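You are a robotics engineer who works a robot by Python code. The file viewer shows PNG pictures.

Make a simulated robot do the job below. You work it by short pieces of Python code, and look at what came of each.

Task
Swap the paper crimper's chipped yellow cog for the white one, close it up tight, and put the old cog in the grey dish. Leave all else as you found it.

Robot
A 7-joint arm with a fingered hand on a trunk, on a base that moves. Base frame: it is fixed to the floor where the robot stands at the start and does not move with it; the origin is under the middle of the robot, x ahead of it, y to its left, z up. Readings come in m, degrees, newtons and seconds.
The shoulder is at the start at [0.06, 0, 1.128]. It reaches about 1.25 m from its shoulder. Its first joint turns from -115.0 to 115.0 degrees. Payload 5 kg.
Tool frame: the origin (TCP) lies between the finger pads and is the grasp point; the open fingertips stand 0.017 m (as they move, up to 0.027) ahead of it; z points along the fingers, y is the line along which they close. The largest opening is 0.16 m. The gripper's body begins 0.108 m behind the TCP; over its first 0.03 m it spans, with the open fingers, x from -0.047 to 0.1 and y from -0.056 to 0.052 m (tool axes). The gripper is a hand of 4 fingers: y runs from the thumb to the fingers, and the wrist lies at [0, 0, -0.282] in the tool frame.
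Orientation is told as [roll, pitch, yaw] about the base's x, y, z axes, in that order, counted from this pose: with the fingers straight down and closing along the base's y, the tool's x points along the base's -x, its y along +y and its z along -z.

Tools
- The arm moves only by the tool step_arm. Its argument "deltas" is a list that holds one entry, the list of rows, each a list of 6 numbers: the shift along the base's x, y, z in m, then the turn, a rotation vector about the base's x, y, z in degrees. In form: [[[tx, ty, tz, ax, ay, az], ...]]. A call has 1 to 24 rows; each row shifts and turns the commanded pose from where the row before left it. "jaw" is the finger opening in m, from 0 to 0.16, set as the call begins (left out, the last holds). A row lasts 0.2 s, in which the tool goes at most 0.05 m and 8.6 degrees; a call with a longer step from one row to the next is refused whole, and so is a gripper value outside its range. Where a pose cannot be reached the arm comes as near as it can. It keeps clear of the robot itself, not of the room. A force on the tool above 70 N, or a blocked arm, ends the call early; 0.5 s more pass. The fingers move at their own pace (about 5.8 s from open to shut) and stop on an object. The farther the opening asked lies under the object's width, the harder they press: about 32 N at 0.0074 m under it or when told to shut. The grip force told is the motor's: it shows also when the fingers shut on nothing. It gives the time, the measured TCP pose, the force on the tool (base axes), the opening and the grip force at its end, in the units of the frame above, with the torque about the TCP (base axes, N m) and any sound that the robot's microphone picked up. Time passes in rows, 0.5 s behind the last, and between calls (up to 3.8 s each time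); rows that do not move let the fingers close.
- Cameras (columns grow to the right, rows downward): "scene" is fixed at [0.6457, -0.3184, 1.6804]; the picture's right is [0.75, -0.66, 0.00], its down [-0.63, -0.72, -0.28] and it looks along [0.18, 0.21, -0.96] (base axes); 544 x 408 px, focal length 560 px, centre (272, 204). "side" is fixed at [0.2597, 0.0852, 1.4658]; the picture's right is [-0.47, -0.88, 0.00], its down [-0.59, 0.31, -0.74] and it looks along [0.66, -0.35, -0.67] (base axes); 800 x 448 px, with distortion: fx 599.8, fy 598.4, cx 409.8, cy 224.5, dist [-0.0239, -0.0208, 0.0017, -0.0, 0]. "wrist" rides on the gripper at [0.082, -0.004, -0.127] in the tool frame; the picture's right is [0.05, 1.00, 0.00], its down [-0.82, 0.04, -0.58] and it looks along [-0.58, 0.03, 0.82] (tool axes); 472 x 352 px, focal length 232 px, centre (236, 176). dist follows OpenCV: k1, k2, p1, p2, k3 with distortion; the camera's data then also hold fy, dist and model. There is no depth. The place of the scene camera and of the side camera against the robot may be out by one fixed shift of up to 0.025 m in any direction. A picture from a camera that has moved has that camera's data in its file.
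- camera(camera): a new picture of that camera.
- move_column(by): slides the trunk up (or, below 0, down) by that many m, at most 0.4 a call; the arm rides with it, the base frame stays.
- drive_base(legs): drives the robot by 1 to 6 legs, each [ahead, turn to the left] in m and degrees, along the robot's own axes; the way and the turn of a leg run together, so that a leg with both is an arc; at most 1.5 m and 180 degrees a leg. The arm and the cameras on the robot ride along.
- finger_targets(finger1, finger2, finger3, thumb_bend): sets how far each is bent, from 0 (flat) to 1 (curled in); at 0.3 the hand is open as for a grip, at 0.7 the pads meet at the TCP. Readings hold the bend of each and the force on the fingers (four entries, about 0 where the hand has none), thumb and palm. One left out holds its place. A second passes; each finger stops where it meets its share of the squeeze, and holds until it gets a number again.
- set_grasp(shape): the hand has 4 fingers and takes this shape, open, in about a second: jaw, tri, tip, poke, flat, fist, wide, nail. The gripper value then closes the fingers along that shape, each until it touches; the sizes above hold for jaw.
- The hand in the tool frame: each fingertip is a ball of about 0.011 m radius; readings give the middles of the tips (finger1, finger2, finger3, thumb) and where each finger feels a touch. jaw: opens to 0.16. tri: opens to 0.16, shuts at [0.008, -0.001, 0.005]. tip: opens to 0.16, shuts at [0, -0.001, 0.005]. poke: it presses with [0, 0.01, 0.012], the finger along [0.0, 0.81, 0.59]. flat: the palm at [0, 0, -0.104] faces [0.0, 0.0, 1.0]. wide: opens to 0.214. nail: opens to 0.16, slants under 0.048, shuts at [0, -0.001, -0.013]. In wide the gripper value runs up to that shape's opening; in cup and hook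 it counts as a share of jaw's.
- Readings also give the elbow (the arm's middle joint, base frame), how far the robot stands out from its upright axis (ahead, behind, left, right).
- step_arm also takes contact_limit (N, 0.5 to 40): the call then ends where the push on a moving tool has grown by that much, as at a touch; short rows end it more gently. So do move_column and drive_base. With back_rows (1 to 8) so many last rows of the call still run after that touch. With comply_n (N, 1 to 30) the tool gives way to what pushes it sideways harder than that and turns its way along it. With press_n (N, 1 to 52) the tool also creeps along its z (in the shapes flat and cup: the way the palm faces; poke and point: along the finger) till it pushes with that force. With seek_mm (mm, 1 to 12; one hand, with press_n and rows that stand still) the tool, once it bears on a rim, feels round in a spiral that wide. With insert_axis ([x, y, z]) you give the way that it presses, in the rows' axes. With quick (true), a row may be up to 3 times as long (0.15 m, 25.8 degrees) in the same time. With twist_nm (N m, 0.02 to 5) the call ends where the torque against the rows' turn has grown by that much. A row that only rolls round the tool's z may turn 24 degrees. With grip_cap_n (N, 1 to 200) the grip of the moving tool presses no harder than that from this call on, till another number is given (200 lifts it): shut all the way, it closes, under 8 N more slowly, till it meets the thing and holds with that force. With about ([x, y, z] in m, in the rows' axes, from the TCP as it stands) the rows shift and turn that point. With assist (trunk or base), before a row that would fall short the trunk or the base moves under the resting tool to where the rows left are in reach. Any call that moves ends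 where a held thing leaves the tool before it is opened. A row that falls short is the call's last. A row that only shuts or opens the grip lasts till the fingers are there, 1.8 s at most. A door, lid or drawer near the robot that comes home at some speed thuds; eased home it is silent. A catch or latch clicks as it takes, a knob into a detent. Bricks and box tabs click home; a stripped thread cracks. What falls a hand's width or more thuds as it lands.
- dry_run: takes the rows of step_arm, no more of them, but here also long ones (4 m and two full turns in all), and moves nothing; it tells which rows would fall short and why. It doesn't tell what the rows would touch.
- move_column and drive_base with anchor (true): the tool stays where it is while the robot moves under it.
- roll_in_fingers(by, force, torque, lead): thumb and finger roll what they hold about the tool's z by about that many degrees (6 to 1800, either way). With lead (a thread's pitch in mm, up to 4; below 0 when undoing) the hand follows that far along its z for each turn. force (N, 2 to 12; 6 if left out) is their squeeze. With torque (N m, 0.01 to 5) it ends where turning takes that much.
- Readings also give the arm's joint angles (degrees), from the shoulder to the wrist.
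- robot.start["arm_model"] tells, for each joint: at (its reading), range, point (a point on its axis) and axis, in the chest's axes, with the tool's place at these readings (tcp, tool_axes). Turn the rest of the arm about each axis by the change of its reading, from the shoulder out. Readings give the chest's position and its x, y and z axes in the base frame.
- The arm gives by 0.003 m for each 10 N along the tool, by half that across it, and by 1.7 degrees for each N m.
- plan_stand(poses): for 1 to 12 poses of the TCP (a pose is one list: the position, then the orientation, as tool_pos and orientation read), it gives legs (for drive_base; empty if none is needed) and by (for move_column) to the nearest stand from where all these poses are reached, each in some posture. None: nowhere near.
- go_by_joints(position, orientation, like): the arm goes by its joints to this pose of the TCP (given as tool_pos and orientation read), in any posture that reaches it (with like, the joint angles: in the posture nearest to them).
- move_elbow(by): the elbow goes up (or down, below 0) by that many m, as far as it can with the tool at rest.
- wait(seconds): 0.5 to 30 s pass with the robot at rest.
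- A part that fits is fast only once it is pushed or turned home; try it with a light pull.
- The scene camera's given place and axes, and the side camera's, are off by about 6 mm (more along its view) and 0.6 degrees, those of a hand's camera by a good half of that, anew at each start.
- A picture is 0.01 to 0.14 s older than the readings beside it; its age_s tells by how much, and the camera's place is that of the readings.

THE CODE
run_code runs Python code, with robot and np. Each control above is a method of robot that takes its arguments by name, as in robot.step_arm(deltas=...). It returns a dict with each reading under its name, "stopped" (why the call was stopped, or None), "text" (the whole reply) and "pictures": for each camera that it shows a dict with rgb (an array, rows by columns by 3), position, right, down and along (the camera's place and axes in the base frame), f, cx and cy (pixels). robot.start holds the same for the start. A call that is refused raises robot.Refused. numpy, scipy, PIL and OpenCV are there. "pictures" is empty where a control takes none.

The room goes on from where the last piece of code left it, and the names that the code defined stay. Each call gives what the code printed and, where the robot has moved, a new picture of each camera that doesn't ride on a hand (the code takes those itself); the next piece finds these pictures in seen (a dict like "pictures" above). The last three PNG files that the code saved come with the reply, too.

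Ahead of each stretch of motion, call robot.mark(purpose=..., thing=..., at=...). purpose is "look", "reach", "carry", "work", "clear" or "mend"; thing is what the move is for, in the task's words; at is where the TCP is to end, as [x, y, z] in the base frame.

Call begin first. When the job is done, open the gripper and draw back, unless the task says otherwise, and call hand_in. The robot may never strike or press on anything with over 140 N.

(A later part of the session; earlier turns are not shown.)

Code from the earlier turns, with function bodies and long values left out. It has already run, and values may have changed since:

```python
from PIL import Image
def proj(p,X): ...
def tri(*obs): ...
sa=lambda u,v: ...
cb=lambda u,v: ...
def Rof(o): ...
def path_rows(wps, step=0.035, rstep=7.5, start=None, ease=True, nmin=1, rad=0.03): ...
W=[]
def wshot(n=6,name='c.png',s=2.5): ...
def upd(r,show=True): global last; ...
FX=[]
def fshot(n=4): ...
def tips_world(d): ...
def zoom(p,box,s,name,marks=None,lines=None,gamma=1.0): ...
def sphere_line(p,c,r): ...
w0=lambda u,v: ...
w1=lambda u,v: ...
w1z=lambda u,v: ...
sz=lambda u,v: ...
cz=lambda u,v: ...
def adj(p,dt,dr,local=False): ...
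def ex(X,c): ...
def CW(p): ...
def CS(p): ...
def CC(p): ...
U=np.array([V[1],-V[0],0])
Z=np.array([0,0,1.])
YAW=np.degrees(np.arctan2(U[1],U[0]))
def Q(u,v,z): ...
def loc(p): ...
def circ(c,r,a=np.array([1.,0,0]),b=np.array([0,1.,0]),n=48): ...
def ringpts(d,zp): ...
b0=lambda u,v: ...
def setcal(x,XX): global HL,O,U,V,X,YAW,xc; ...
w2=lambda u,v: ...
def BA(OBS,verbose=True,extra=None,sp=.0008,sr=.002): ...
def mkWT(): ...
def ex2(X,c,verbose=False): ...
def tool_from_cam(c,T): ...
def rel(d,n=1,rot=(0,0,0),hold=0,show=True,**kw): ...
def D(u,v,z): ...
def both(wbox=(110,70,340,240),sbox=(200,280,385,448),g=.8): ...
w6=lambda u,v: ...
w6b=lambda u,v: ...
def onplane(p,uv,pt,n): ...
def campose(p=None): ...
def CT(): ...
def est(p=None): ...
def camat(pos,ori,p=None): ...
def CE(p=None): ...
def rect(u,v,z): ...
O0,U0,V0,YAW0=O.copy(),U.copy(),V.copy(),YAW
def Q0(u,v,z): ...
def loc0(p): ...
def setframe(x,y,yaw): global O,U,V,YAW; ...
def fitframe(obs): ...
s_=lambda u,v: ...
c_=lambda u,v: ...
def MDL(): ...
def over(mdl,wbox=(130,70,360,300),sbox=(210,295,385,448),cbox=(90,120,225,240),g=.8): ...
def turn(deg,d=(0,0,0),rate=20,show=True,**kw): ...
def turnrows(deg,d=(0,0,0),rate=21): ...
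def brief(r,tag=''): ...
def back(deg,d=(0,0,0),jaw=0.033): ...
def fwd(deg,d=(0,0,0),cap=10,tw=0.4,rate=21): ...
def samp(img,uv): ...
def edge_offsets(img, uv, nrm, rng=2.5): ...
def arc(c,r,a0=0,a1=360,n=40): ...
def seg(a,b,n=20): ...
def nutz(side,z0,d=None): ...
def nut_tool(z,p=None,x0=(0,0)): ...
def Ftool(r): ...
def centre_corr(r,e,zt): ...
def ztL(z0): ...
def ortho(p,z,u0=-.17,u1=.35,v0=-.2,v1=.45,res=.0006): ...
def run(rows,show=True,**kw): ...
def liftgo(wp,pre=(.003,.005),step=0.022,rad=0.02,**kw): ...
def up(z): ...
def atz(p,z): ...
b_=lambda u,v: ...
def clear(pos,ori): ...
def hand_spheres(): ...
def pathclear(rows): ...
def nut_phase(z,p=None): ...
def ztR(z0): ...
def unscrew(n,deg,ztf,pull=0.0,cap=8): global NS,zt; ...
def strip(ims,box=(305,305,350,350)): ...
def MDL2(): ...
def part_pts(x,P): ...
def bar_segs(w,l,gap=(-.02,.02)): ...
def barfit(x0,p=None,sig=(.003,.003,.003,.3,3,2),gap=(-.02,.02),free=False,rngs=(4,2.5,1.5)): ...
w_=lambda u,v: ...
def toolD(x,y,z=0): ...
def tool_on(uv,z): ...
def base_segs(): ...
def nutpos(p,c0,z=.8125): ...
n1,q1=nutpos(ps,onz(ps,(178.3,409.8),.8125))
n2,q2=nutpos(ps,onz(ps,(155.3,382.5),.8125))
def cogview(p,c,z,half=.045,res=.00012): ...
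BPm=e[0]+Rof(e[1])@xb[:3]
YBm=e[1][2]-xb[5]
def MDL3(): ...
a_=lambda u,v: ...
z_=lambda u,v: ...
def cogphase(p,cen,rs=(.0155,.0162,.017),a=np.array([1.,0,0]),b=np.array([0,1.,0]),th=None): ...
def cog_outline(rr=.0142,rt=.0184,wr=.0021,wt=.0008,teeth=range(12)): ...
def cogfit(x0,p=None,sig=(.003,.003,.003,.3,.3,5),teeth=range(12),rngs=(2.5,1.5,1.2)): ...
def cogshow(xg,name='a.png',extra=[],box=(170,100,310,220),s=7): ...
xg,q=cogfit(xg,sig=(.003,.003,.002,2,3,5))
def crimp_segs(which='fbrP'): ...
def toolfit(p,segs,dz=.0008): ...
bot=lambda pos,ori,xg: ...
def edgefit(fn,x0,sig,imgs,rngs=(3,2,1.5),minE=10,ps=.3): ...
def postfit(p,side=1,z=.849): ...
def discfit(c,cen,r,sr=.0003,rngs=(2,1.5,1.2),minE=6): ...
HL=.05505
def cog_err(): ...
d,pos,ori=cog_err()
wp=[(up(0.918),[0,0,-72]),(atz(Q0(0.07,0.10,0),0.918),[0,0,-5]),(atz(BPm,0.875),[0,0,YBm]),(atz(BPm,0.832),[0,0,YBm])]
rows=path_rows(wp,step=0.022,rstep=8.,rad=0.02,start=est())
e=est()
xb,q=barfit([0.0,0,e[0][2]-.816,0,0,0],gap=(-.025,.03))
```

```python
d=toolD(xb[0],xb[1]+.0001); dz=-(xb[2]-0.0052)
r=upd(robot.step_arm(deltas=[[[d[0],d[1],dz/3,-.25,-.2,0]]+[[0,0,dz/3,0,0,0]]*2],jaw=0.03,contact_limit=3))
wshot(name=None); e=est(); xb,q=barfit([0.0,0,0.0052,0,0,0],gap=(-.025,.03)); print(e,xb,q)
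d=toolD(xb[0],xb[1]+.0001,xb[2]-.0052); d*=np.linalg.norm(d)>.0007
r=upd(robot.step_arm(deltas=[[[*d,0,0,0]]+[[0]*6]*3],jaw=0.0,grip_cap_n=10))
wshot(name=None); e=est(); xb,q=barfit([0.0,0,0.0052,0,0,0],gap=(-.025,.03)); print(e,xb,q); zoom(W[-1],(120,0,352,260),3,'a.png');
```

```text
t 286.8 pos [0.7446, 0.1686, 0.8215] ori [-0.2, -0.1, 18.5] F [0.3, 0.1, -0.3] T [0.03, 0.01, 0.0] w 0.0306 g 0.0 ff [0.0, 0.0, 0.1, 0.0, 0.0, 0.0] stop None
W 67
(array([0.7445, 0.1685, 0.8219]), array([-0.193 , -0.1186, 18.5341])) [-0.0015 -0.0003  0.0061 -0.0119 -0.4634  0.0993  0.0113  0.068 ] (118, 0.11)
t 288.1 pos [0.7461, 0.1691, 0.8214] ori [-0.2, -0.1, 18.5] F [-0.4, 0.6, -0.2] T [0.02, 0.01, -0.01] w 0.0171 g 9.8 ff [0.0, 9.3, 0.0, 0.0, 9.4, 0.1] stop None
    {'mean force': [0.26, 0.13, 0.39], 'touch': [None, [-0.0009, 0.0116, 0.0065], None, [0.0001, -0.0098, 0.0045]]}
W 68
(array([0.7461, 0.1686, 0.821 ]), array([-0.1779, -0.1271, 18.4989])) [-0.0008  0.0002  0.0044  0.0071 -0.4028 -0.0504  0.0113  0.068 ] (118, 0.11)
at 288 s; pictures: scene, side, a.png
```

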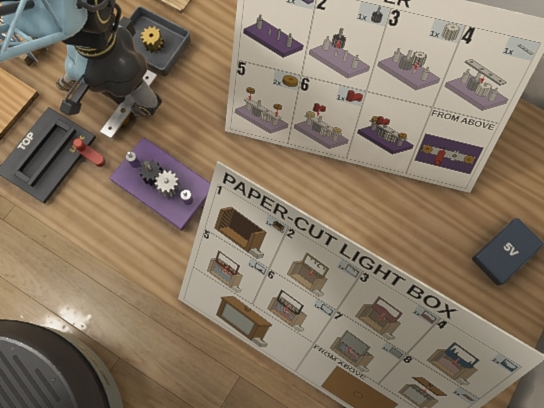

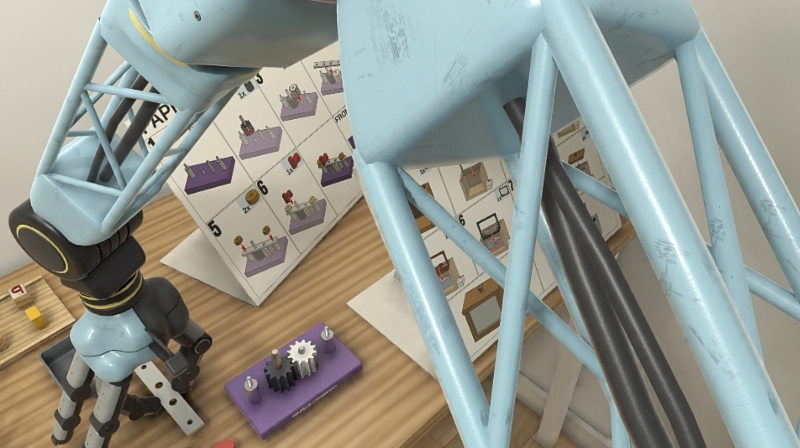

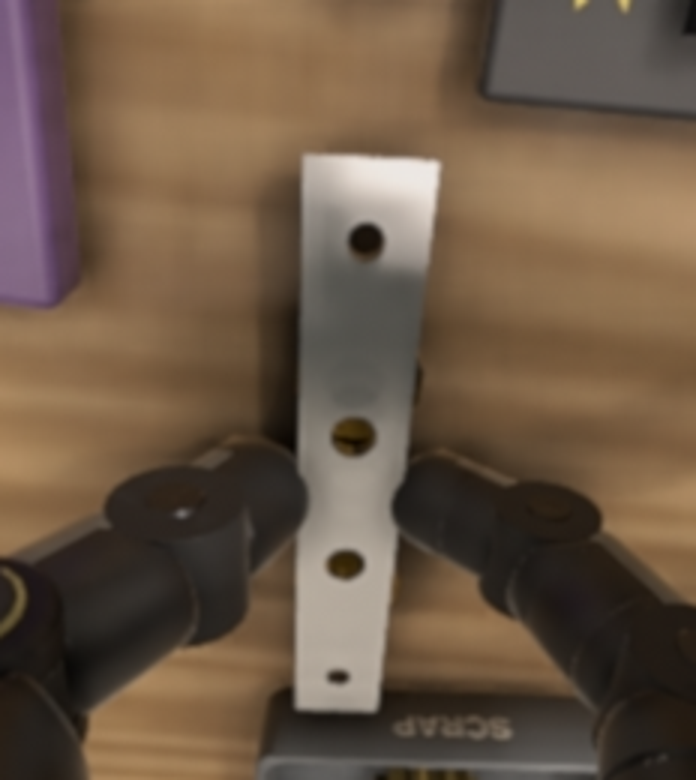

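```python
robot.mark(purpose='carry',thing='top bar onto the paper crimper',at=Q(0,0,0.859).tolist())
Y3=YAW-90; OB=[0,0,Y3+xb[5]]
tg=Q(0,0,0)-Rof(OB)@xb[:3]
wp=[(up(0.905),[0,0,12]),(atz(tg,0.915),[0,0,Y3+3]),(atz(tg,0.895),OB)]
p0,o0=est(); pre=(.002,.005)
rows=[[0,0,d,0,0,0] for d in pre]+path_rows(wp,step=0.018,rstep=6.8,rad=0.015,start=(p0+Z*sum(pre),o0)); print(len(rows),pathclear(rows))
r=run(rows); wshot(8,name=None); fshot(8); e=est(); print(e,loc(e[0])); xb,q=barfit(xb,gap=(-.025,.03)); print(xb,q)
def bsegs(o):
    return [seg(Q(-.044-o[0],0.0,.8155),Q(-.044-o[0],.066,.8155),30),seg(Q(.044+o[1],0.0,.8155),Q(.044+o[1],.066,.8155),30),seg(Q(-.038,.074+o[2],.8155),Q(.038,.074+o[2],.8155),30),seg(Q(.02,-.074-o[3],.816),Q(.036,-.074-o[3],.816),10)]
for i in (51,52,53,60,61,62,63,64,65):
    pos,ori,q=postfit(W[i]); c=camat(pos,ori)
    print(i,edgefit(lambda o:[('w',proj(c,s)) for s in bsegs(o)],np.zeros(4),[.01]*4,{'w':W[i]['rgb']},rngs=(2.5,1.5)))
over(MDL2(),wbox=(130,0,350,250),cbox=None)
```

```text
22 [0.066 0.051]
t 292.9 pos [0.6995, 0.023, 0.8939] ori [-0.1, 0.3, -76.2] F [0.2, 0.8, -0.5] T [0.0, 0.04, -0.01] w 0.0171 g 10.3 ff [0.0, 9.5, 0.0, 0.0, 9.5, 0.1] stop None
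    {'touch': [None, [0.0003, 0.0116, 0.0058], None, [-0.0002, -0.0102, 0.0038]]}
W 69
FX 56
(array([0.6996, 0.0221, 0.8942]), array([ -0.0344,   0.2327, -76.1754])) [0.0002 0.0023 0.8942]
[-0.0005  0.0002  0.0036  0.0267  0.7829 -0.0552  0.0111  0.068 ] (117, 0.12)
51 (array([ 0.0009, -0.0006,  0.    ,  0.0005]), (64, 0.09))
52 (array([ 0.0009, -0.0007,  0.    ,  0.0007]), (59, 0.08))
53 (array([ 0.0009, -0.0008,  0.    ,  0.0005]), (63, 0.1))
60 (array([ 0.0008, -0.0007, -0.0004, -0.0015]), (73, 0.09))
61 (array([ 0.001 , -0.0005, -0.0005,  0.001 ]), (75, 0.11))
62 (array([ 0.0008, -0.0007, -0.0006,  0.    ]), (70, 0.09))
63 (array([ 0.0009, -0.0007, -0.0005, -0.0004]), (65, 0.08))
64 (array([ 0.0007, -0.0008, -0.0007,  0.0002]), (67, 0.1))
65 (array([ 0.0009,  0.0009, -0.    ,  0.0005]), (71, 0.09))
at 293 s; pictures: scene, side, a.png, b.png
```

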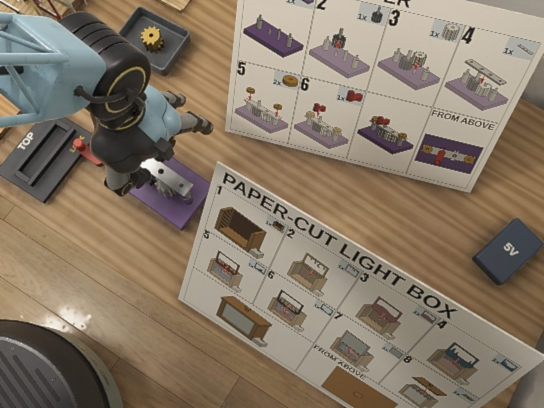

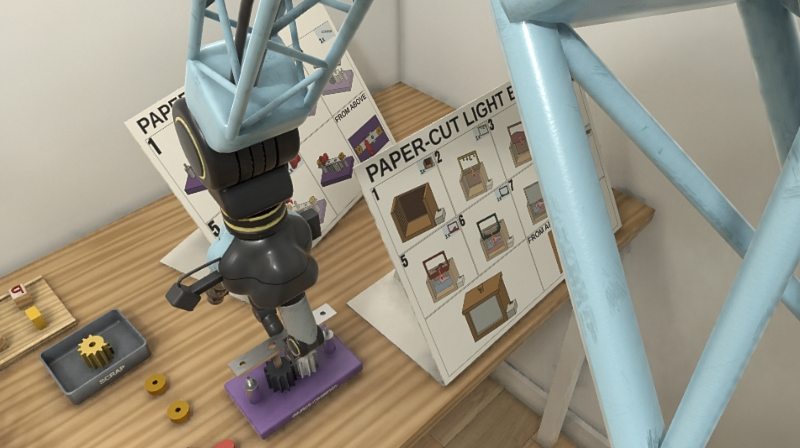

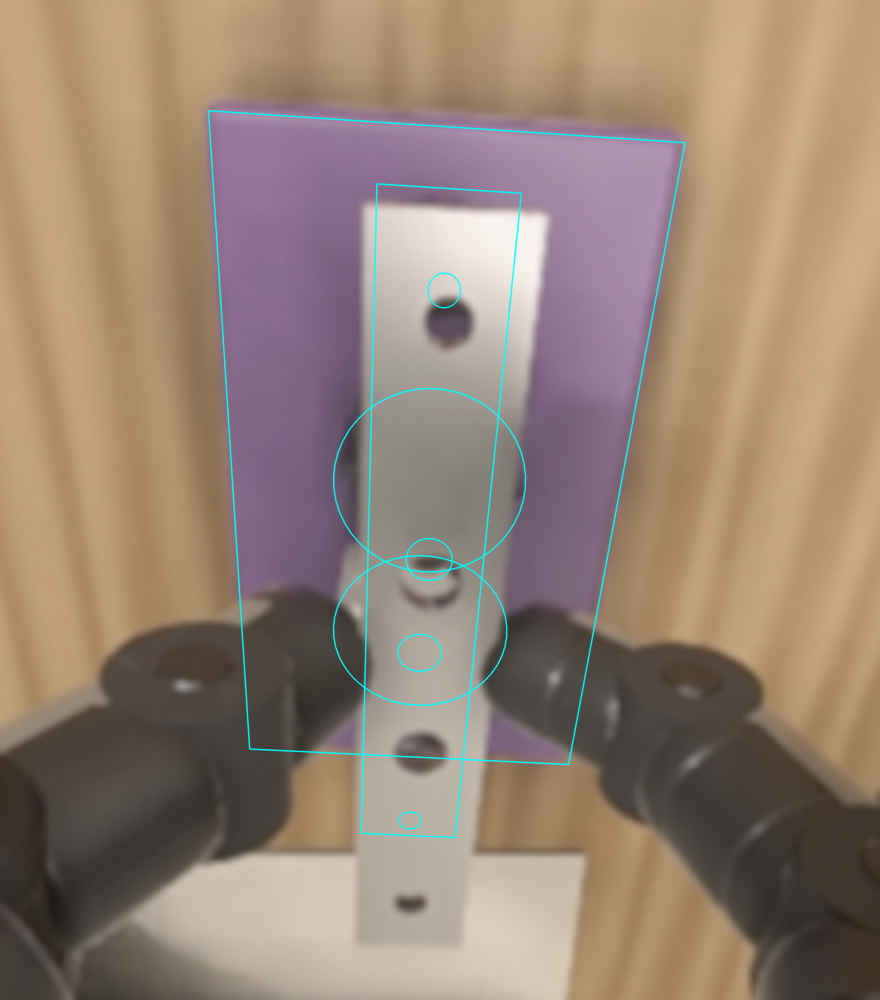

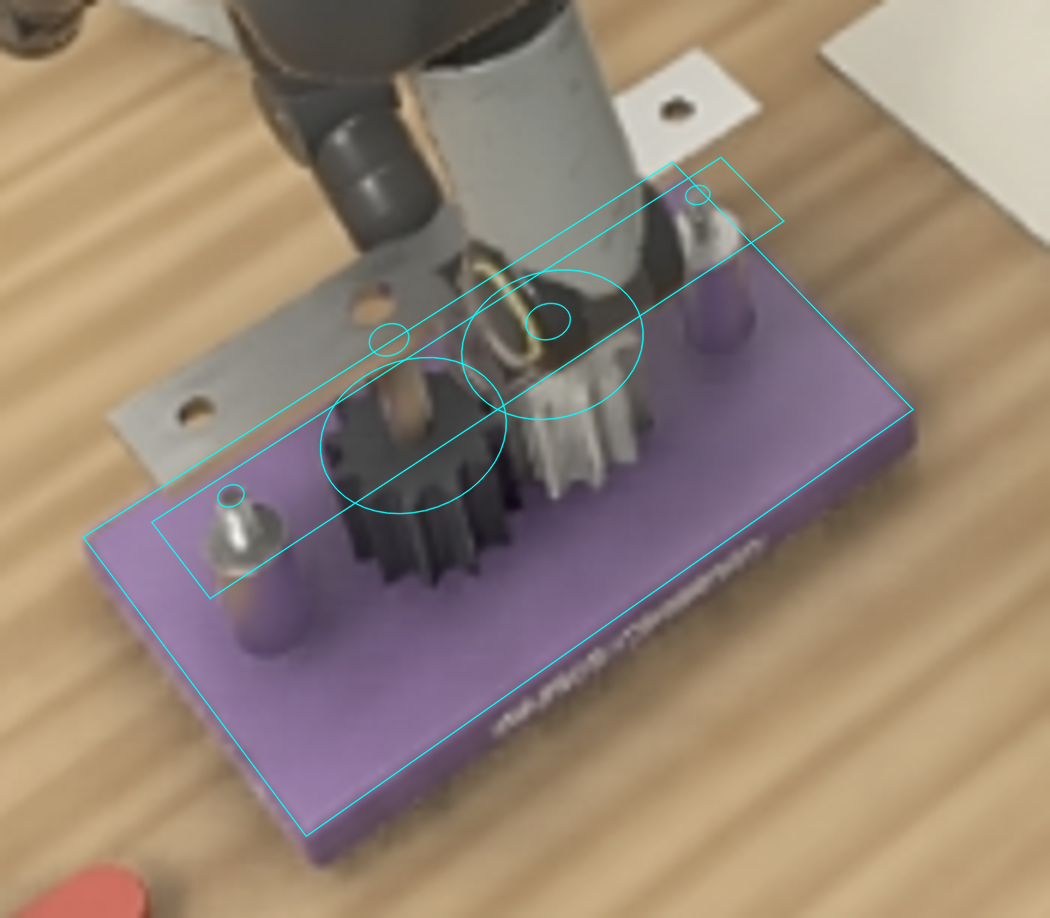

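```python
def basefit(p):
    pos,ori=est(p); S=bsegs([.00085,-.0007,-.00055,0])[:3]
    if loc(camat(pos,ori)['position'])[1]>.074: S[2]=S[2]-Z*.012
    f=lambda x:[('w',proj(camat(pos+[x[0],x[1],0],ori+[0,0,x[2]]),s)) for s in S]
    x,q=edgefit(f,[0,0,0],[.01,.01,.4],{'w':p['rgb']},rngs=(3.5,2,1.5)); return pos+[x[0],x[1],0],ori+[0,0,x[2]],q
def bar_state(i=-1,j=-1,x0=None):
    pos,ori,q=basefit(W[i]); x,q2=barfit(xb if x0 is None else x0,W[i],gap=(-.025,.03)); R=Rof(ori)
    H=pos+part_pts(x,[[HL,0,0],[.0167,0,0],[-HL,0,0]])@R.T
    print('tool',loc(pos),ori,q,'inhand',x[:6]); print('  holes',[loc(h) for h in H])
    if j is not None:
        ps=CS(FX[j]['side']); c=camat(pos,ori)
        for h in H[[0,2]]:
            a,qa=discfit(ps,h,.0034); Xh,e_=tri((ps,proj(ps,a)),(c,proj(c,h))); print('  side',loc(a),qa,'tri',loc(Xh),e_)
    return H,pos,ori
bar_state(46,41,np.array([0,0,.005,0,0,0])); bar_state(47,42,np.array([0,0,.005,0,0,0])); H,pos,ori=bar_state()
```

```text
tool [ 0.0004 -0.001   0.8581] [  0.0777   0.232  -76.66  ] (75, 0.14) inhand [-0.0003 -0.      0.0049  0.013  -0.1113 -0.4267]
  holes [array([0.0002, 0.0538, 0.8533]), array([0.0003, 0.0155, 0.8532]), array([ 0.0005, -0.0563,  0.8531])]
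  side [0.0006 0.055  0.8533] (np.float64(0.00328), (19, 0.18)) tri [0.0002 0.0546 0.8541] [0.0006, 0.0006]
  side [ 0.0025 -0.0557  0.8531] (np.float64(0.00354), (27, 0.18)) tri [ 0.0006 -0.0546  0.8552] [0.0004, 0.0004]
tool [ 0.0013 -0.001   0.8786] [  0.033    0.2283 -76.5366] (77, 0.18) inhand [-0.0002 -0.0001  0.0048 -0.0031  0.4852 -0.3636]
  holes [array([0.0011, 0.0538, 0.8745]), array([0.0012, 0.0155, 0.8741]), array([ 0.0014, -0.0563,  0.8732])]
  side [0.0003 0.0556 0.8745] (np.float64(0.00328), (30, 0.09)) tri [0.0011 0.0545 0.8737] [0.0009, 0.0009]
  side [ 0.0016 -0.0547  0.8732] (np.float64(0.00321), (30, 0.09)) tri [ 0.0012 -0.0546  0.8743] [0.0004, 0.0004]
tool [0.0004 0.0023 0.8942] [ -0.0344   0.2327 -76.0579] (80, 0.17) inhand [-0.0005  0.0002  0.0034  0.0466  0.9242 -0.0589]
  holes [array([0.0003, 0.0569, 0.8919]), array([0.0005, 0.0186, 0.8911]), array([ 0.0009, -0.0531,  0.8897])]
  side [0.0003 0.0563 0.8919] (np.float64(0.00337), (20, 0.07)) tri [0.0003 0.0566 0.8919] [0.0003, 0.0003]
  side [ 0.0021 -0.0545  0.8897] (np.float64(0.0032), (30, 0.18)) tri [ 0.0013 -0.0539  0.8898] [0.0007, 0.0007]
at 293 s; pictures: none, as the robot has not moved
```

```python
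def bar_step(H,dzs,cl=2.5,level=True,gain=1.):
    l=[loc(h) for h in H]; du=-(l[0][0]+l[2][0])/2; dv=-(l[0][1]+l[2][1])/2
    dy=-np.degrees((l[2][0]-l[0][0])/.11); dt=-np.degrees((l[0][2]-l[2][2])/.11)*level
    d=D(du,dv,0)*gain; rot=U*dt*.9+Z*dy
    print('corr',d,rot)
    return upd(robot.step_arm(deltas=[[[d[0],d[1],dzs[0],*rot]]+[[0,0,z,0,0,0] for z in dzs[1:]]],contact_limit=cl))
r=bar_step(H,(-.002,-.002),gain=.85)
wshot(name=None); fshot(); H,pos,ori=bar_state()
```

```text
corr [-0.0001 -0.0017  0.    ] [-1.0127 -0.2459 -0.3537]
t 293.8 pos [0.7002, 0.019, 0.8898] ori [0.0, -0.7, -76.6] F [-0.1, 0.4, -0.1] T [-0.02, 0.02, 0.01] w 0.0171 g 9.9 ff [0.0, 9.5, 0.0, 0.1, 9.4, 0.1] stop None
    {'touch': [None, [0.0, 0.0115, 0.0057], None, [-0.0006, -0.0099, 0.0039]]}
W 70
FX 57
tool [ 0.0003 -0.0021  0.8905] [  0.0126  -0.7544 -76.5736] (77, 0.13) inhand [-0.0004  0.0002  0.0033  0.0484  0.9762 -0.0632]
  holes [array([0.0007, 0.0525, 0.8875]), array([0.0006, 0.0141, 0.8873]), array([ 0.0004, -0.0576,  0.887 ])]
  side [0.0003 0.0539 0.8875] (np.float64(0.00326), (28, 0.08)) tri [0.0006 0.0532 0.8873] [0.0007, 0.0007]
  side [ 0.001  -0.0565  0.887 ] (np.float64(0.0031), (29, 0.2)) tri [ 0.0002 -0.0561  0.8882] [0.0001, 0.0001]
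at 294 s; pictures: scene, side
```

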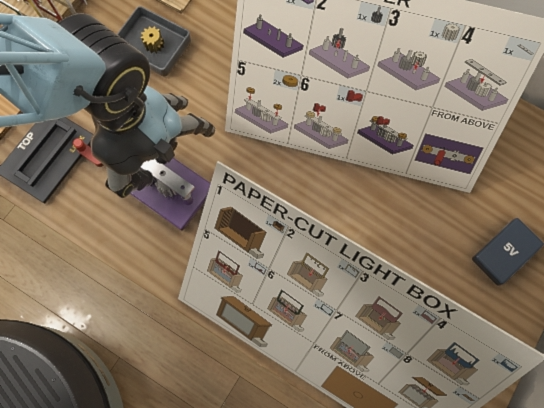

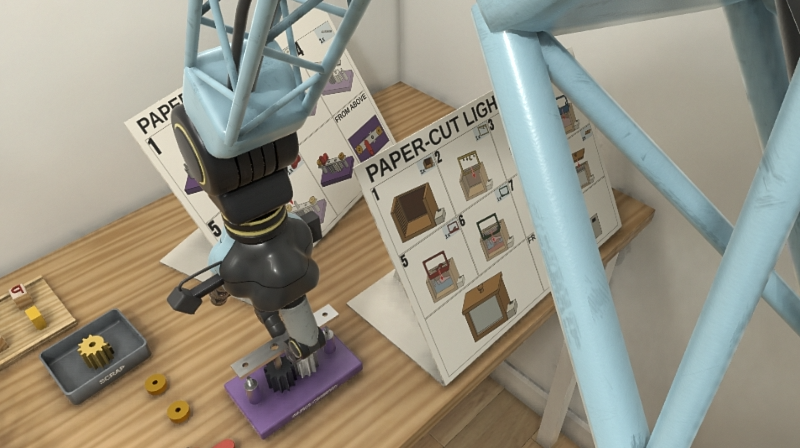

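```python
def bar_state2():
    pos,ori,q=basefit(W[-1]); x,q2=barfit(xb,W[-1],gap=(-.025,.03)); R=Rof(ori)
    H=pos+part_pts(x,[[HL,0,0],[.0167,0,0],[-HL,0,0]])@R.T
    ps=CS(FX[-1]['side']); out=[]
    for h in H[[0,2]]:
        a,qa=discfit(ps,h,.0033); out.append(onplane(ps,proj(ps,a),h,U))
    print('tool',loc(pos),ori,'inhand',x[:6],'\n wrist',[loc(h) for h in H[[0,2]]],'\n side',[loc(h) for h in out])
    return [out[0],None,out[1]]
d=D(-.0004,.0013,0)
r=upd(robot.step_arm(deltas=[[[d[0],d[1],-.001,0,0,0]]],contact_limit=2.5))
wshot(name=None); fshot(); H=bar_state2()
```

```text
t 294.5 pos [0.6982, 0.0221, 0.8896] ori [0.0, -0.7, -76.6] F [0.0, -0.6, -1.3] T [-0.03, -0.02, -0.03] w 0.0171 g 9.8 ff [0.0, 9.5, 0.0, 0.0, 9.5, 0.1] stop None
    {'touch': [None, [0.0006, 0.0113, 0.0052], None, [-0.0005, -0.01, 0.004]]}
W 71
FX 58
tool [-0.0002  0.0013  0.89  ] [  0.0308  -0.7445 -76.5255] inhand [-0.0004  0.0002  0.0033  0.0455  0.9419 -0.0656] 
 wrist [array([0.0001, 0.0558, 0.8869]), array([-0.0001, -0.0543,  0.8865])] 
 side [array([0.0001, 0.0549, 0.8866]), array([-0.0001, -0.0551,  0.8876])]
at 294 s; pictures: scene, side
```

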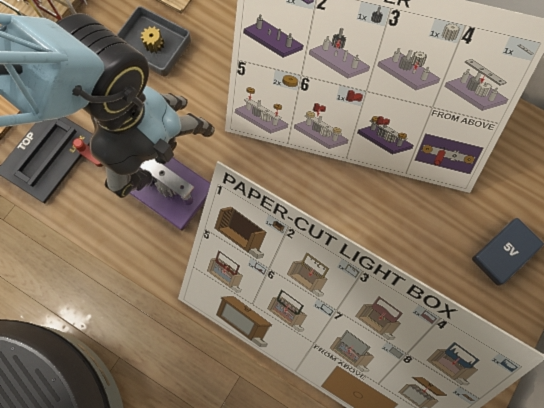

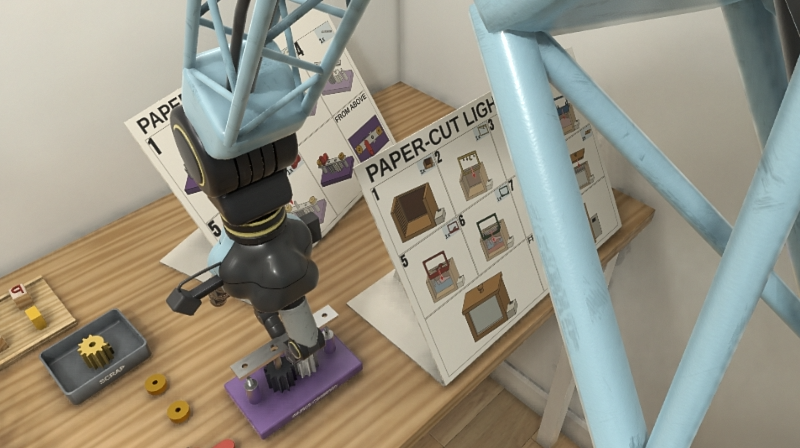

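```python
r=upd(robot.step_arm(deltas=[[[0,0,-.002,0,0,0]]*3],contact_limit=3))
wshot(name=None); fshot(); H=bar_state2(); zoom(W[-1],(170,40,310,250),4,'a.png');
```

```text
t 295.5 pos [0.7006, 0.0205, 0.8831] ori [0.0, -0.7, -76.6] F [-0.6, 0.5, -0.9] T [0.04, 0.01, -0.01] w 0.0171 g 10.2 ff [0.0, 9.4, 0.0, 0.0, 9.5, 0.1] stop None
    {'touch': [None, [0.0003, 0.0121, 0.0064], None, [-0.0004, -0.0099, 0.0035]]}
W 72
FX 59
tool [0.0016 0.0017 0.8833] [ -0.0176  -0.7679 -76.4489] inhand [-0.0005  0.0002  0.0036  0.051   1.0945 -0.1242] 
 wrist [array([0.0017, 0.0563, 0.88  ]), array([ 0.0018, -0.0538,  0.8794])] 
 side [array([0.0017, 0.0551, 0.8799]), array([ 0.0018, -0.0551,  0.88  ])]
at 295 s; pictures: scene, side, a.png
```

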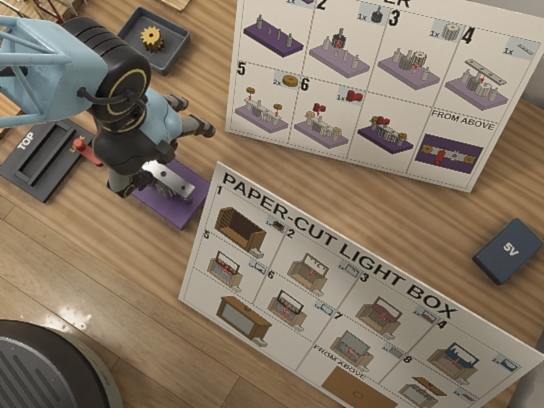

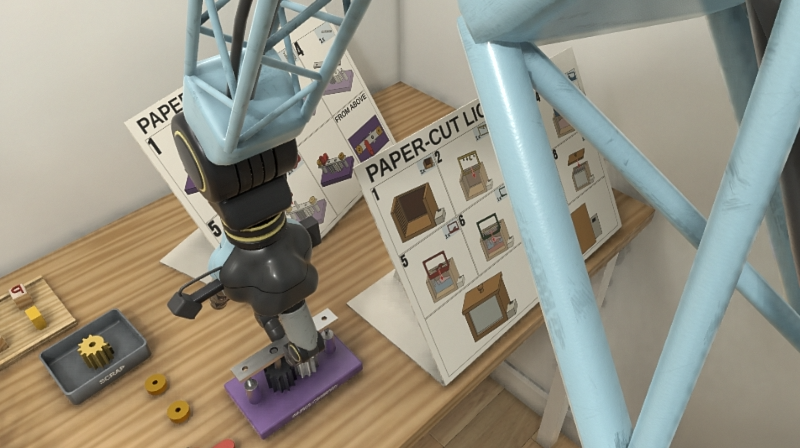

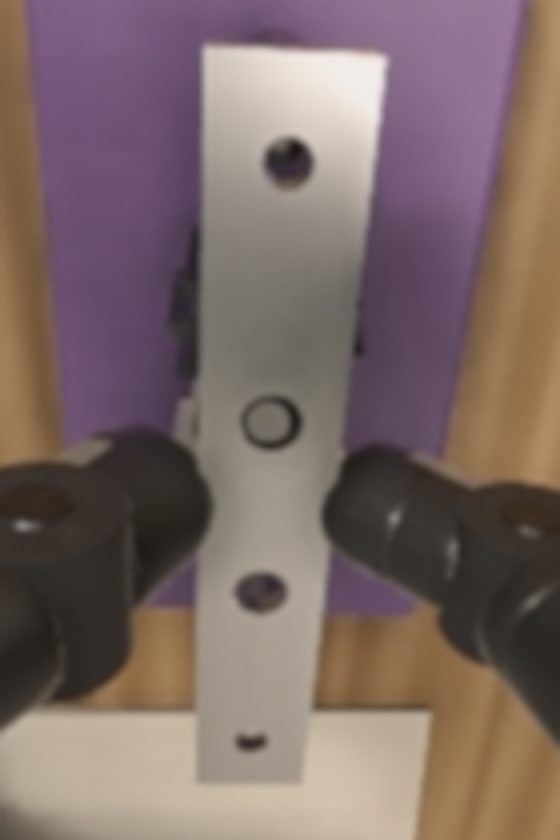

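```python
r=bar_step(H,(-.003,-.003,-.003),cl=3,level=False,gain=.85)
wshot(name=None); fshot(); H=bar_state2(); zoom(W[-1],(170,40,310,250),4,'a.png');
```

```text
Traceback (most recent call last):
  File "code77", line 2, in <module>
    r=bar_step(H,(-.003,-.003,-.003),cl=3,level=False,gain=.85)
  File "code74", line 3, in bar_step
    l=[loc(h) for h in H]; du=-(l[0][0]+l[2][0])/2; dv=-(l[0][1]+l[2][1])/2
       ~~~^^^
  File "code10", line 8, in loc
    def loc(p): p=np.array(p)-O; return np.array([p@U,p@V,p@Z])
                  ~~~~~~~~~~~^~
TypeError: unsupported operand type(s) for -: 'NoneType' and 'float'
at 295 s; pictures: none, as the robot has not moved
```

```python
H[1]=H[0]
r=bar_step(H,(-.003,-.003,-.003),cl=3,level=False,gain=.85)
wshot(name=None); fshot(); H=bar_state2(); H[1]=H[0]; zoom(W[-1],(170,40,310,250),4,'a.png');
```

```text
corr [-0.0015 -0.0004  0.    ] [ 0.      0.     -0.0278]
t 296.6 pos [0.6981, 0.0206, 0.8758] ori [0.0, -0.7, -76.6] F [-0.2, 0.1, -0.4] T [0.05, 0.0, 0.01] w 0.0174 g 10.0 ff [0.0, 10.3, 0.0, 0.1, 10.0, 0.1] stop None
    {'touch': [None, [0.0, 0.0123, 0.0056], None, [0.0001, -0.0094, 0.0042]]}
W 73
FX 60
tool [-0.0023  0.0017  0.8755] [  0.0181  -0.748  -76.4258] inhand [-0.0005  0.0003  0.0035  0.0464  1.228   0.0829] 
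 wrist [array([-0.0019,  0.0562,  0.8725]), array([-0.0022, -0.0539,  0.8716])] 
 side [array([-0.0019,  0.0552,  0.8722]), array([-0.0022, -0.055 ,  0.8718])]
at 297 s; pictures: scene, side, a.png
```

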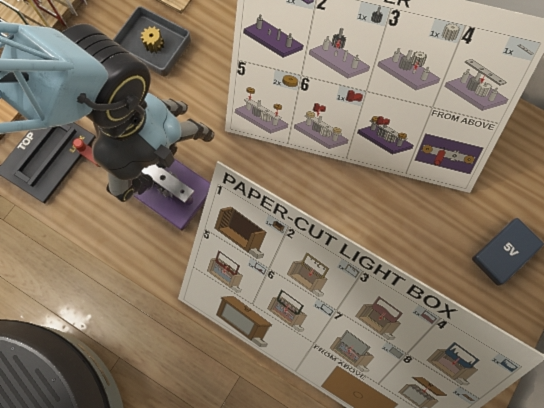

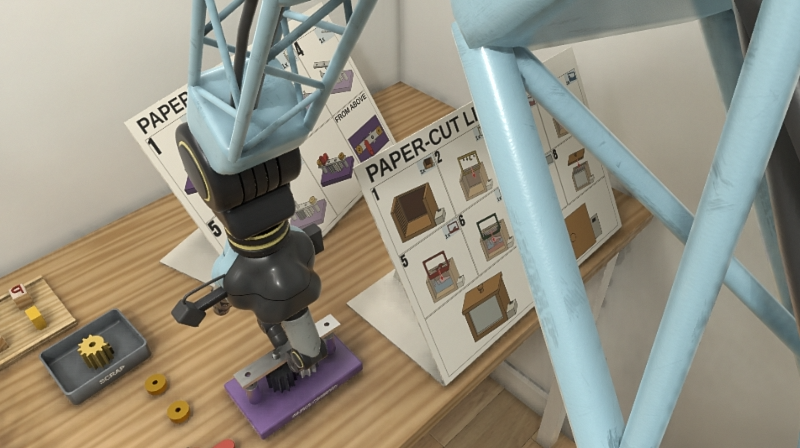

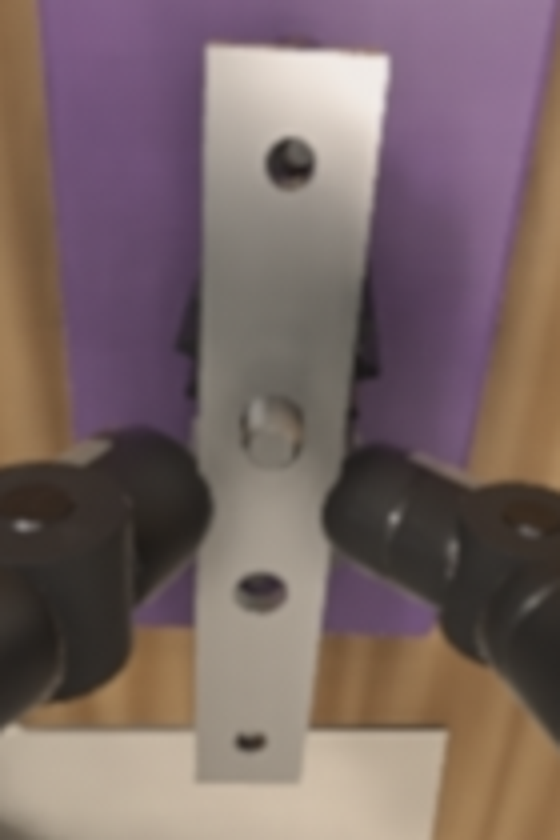

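```python
r=bar_step(H,(-.002,),cl=3,level=False,gain=.8)
wshot(name=None); fshot(); H=bar_state2(); H[1]=H[0]
off=(loc(H[0])+loc(H[2]))/2
if np.hypot(*off[:2])<.0008:
    r=bar_step(H,(-.002,-.002),cl=3,level=False,gain=.6)
    wshot(name=None); fshot(); H=bar_state2(); H[1]=H[0]
zoom(W[-1],(170,40,310,250),4,'a.png');
```

```text
corr [0.0016 0.0003 0.    ] [0.     0.     0.1556]
t 297.4 pos [0.6992, 0.0215, 0.8716] ori [0.0, -0.7, -76.6] F [-0.3, -0.3, -0.6] T [0.04, -0.05, -0.01] w 0.0174 g 9.8 ff [0.0, 10.2, 0.0, 0.0, 10.2, 0.1] stop None
    {'touch': [None, [0.0002, 0.0111, 0.0058], None, [0.0006, -0.0106, 0.003]]}
W 74
FX 61
tool [-0.      0.0015  0.8717] [  0.032   -0.7207 -76.4922] inhand [-0.0005  0.      0.0035  0.0306  0.9128 -0.0861] 
 wrist [array([0.    , 0.056 , 0.8684]), array([-0.0001, -0.0541,  0.868 ])] 
 side [array([0.    , 0.0551, 0.8686]), array([-0.0001, -0.0552,  0.869 ])]
corr [0. 0. 0.] [0.     0.     0.0525]
t 298.2 pos [0.6999, 0.0208, 0.8684] ori [0.0, -0.7, -76.6] F [0.8, -0.1, -0.4] T [-0.06, 0.02, 0.0] w 0.0174 g 10.1 ff [0.0, 10.2, 0.0, 0.0, 10.3, 0.1] stop None
    {'touch': [None, [0.0006, 0.0117, 0.0065], None, [0.0003, -0.0103, 0.0045]]}
W 75
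FX 62
tool [0.0002 0.0017 0.8683] [  0.0012  -0.7252 -76.5045] inhand [-0.0005 -0.      0.0034  0.0299  0.9093 -0.1011] 
 wrist [array([0.0002, 0.0562, 0.865 ]), array([ 0.0001, -0.0539,  0.8647])] 
 side [array([0.0002, 0.0551, 0.8647]), array([ 0.0001, -0.055 ,  0.8655])]
at 298 s; pictures: scene, side, a.png
```

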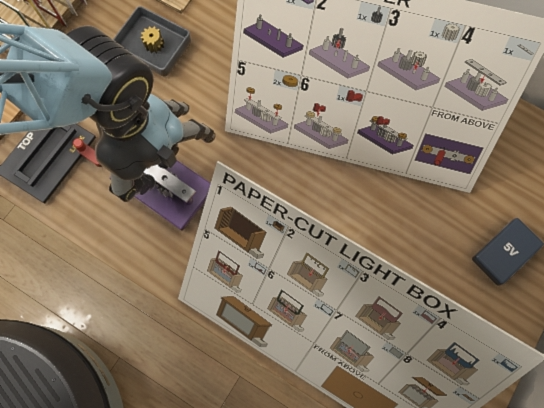

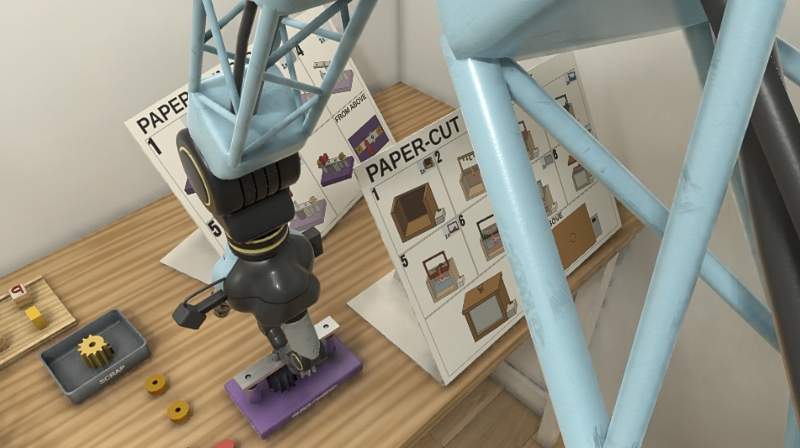

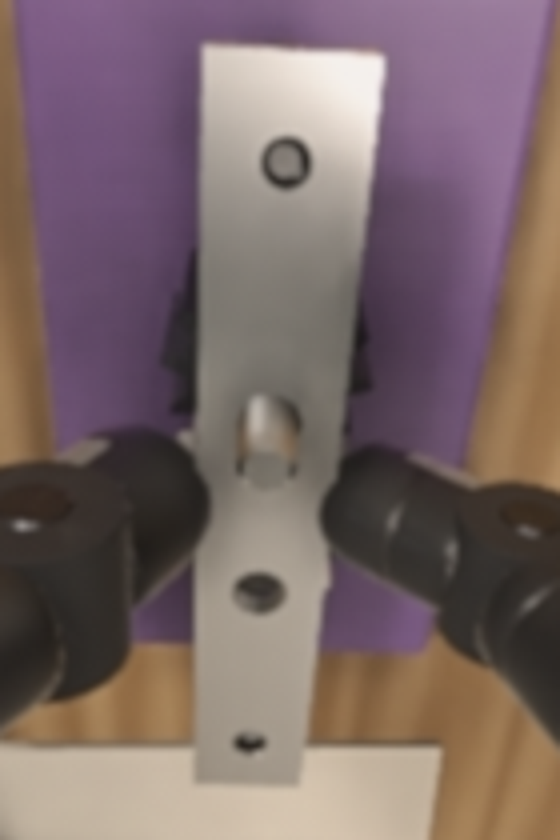

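```python
r=upd(robot.step_arm(deltas=[[[0,0,z,0,0,0] for z in (-.003,-.003,-.002,-.002,-.0015)]],contact_limit=4))
wshot(name=None); fshot(); H=bar_state2(); H[1]=H[0]
zoom(W[-1],(170,40,310,250),4,'a.png'); over(MDL2(),wbox=None,cbox=None)
```

```text
t 299.5 pos [0.7004, 0.0204, 0.8579] ori [0.0, -0.7, -76.6] F [0.7, 0.0, 2.0] T [-0.01, 0.0, -0.02] w 0.0177 g 10.3 ff [0.1, 12.5, 0.1, 0.0, 11.0, 0.1] stop None
    {'touch': [None, [0.0005, 0.012, 0.0072], None, [0.0005, -0.0109, 0.0036]]}
W 76
FX 63
tool [-0.0005 -0.0011  0.8586] [  0.0657  -0.7649 -76.7533] inhand [-0.0005 -0.      0.0033  0.038   0.3361 -0.3165] 
 wrist [array([-0.0004,  0.0534,  0.8549]), array([-0.0006, -0.0566,  0.8557])] 
 side [array([-0.0004,  0.0545,  0.8546]), array([-0.0006, -0.055 ,  0.8575])]
at 300 s; pictures: scene, side, a.png, b.png
```

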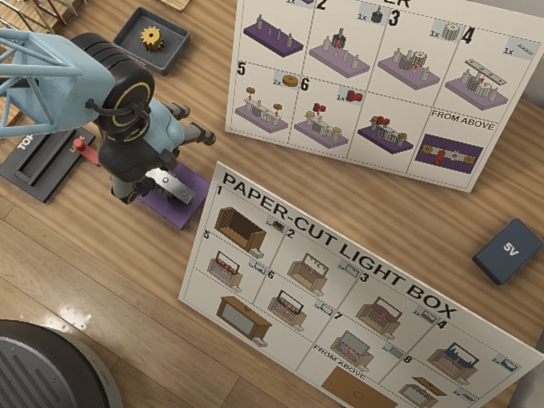

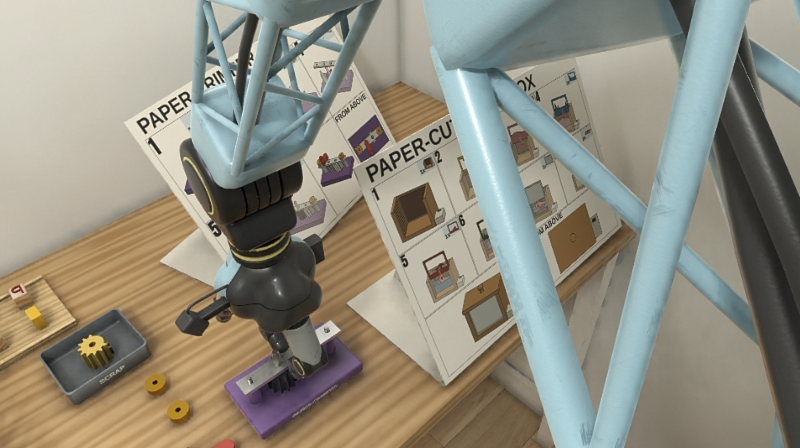

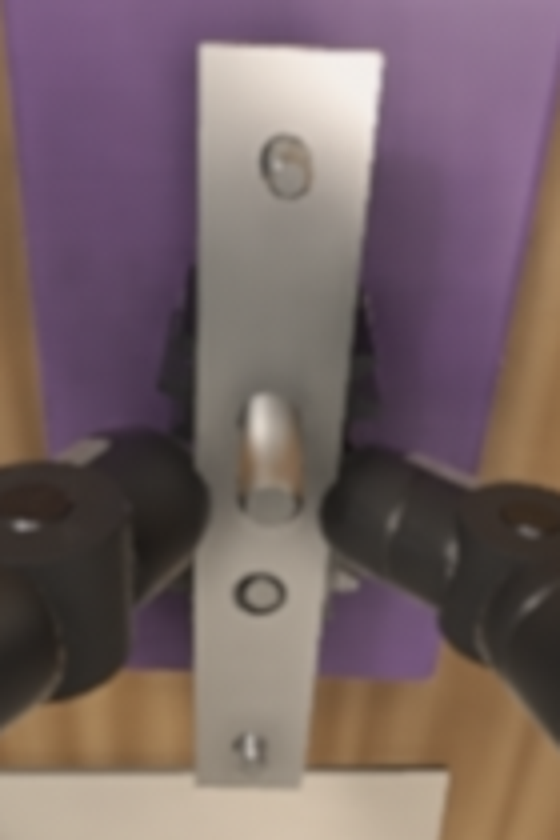

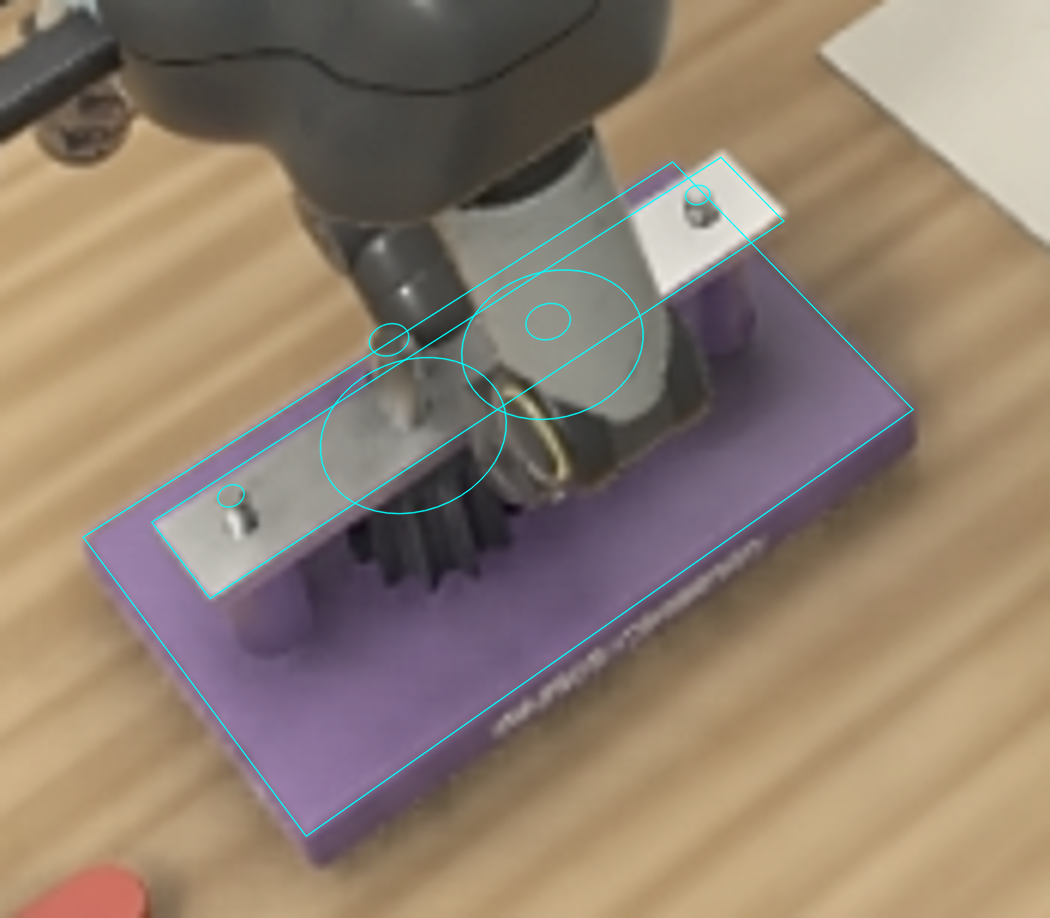

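```python
ps=CS(FX[-1]['side'])
n1,q1=nutpos(ps,n1,.812); n2,q2=nutpos(ps,n2,.812); print(loc0(n1),loc0(n2))
robot.mark(purpose='clear',thing='top bar of the paper crimper',at=up(0.91).tolist())
r=upd(robot.step_arm(deltas=[[[0]*6,[0,0,.004,0,0,0]]],jaw=0.036))
robot.mark(purpose='reach',thing='right nut of the paper crimper',at=atz(n2,0.819).tolist())
wp=[(up(0.918),[0,0,-74]),(atz(Q0(0.09,0.10,0),0.915),[0,0,-5]),(atz(n2,0.875),[0,0,YAW0]),(atz(n2,0.828),[0,0,YAW0])]
rows=path_rows(wp,step=0.022,rstep=8.,rad=0.02,start=est()); print(len(rows),pathclear(rows))
r=run(rows,jaw=0.036); wshot(name=None); fshot(8); e=est(); print(e,loc0(e[0]),nut_tool(e[0][2]-.812),nut_phase(e[0][2]-.812))
zoom(W[-1],(170,100,310,220),5,'a.png'); over(MDL2(),wbox=None,cbox=None)
```

```text
[0.0669 0.1324 0.812 ] [0.1216 0.1336 0.812 ]
t 301.3 pos [0.6992, 0.0209, 0.8623] ori [0.0, -0.7, -76.6] F [-0.6, 0.0, -0.5] T [0.0, 0.0, -0.02] w 0.0363 g 0.1 ff [0.0, 0.0, 0.1, 0.0, 0.0, 0.0] stop None
18 [0.065 0.037]
t 305.4 pos [0.7714, 0.1791, 0.8323] ori [0.1, -0.3, 17.3] F [0.3, 0.4, -0.5] T [-0.01, 0.01, -0.03] w 0.0363 g 0.0 ff [0.0, 0.0, 0.0, 0.1, 0.1, 0.1] stop None
W 77
FX 64
(array([0.7709, 0.1797, 0.8321]), array([ 0.1644, -0.3311, 17.3368])) [0.1219 0.1351 0.8321] (array([-0.0021, -0.0014,  0.0128]), (28, 0.11)) (17.0, 0.14)
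at 305 s; pictures: scene, side, a.png, b.png
```

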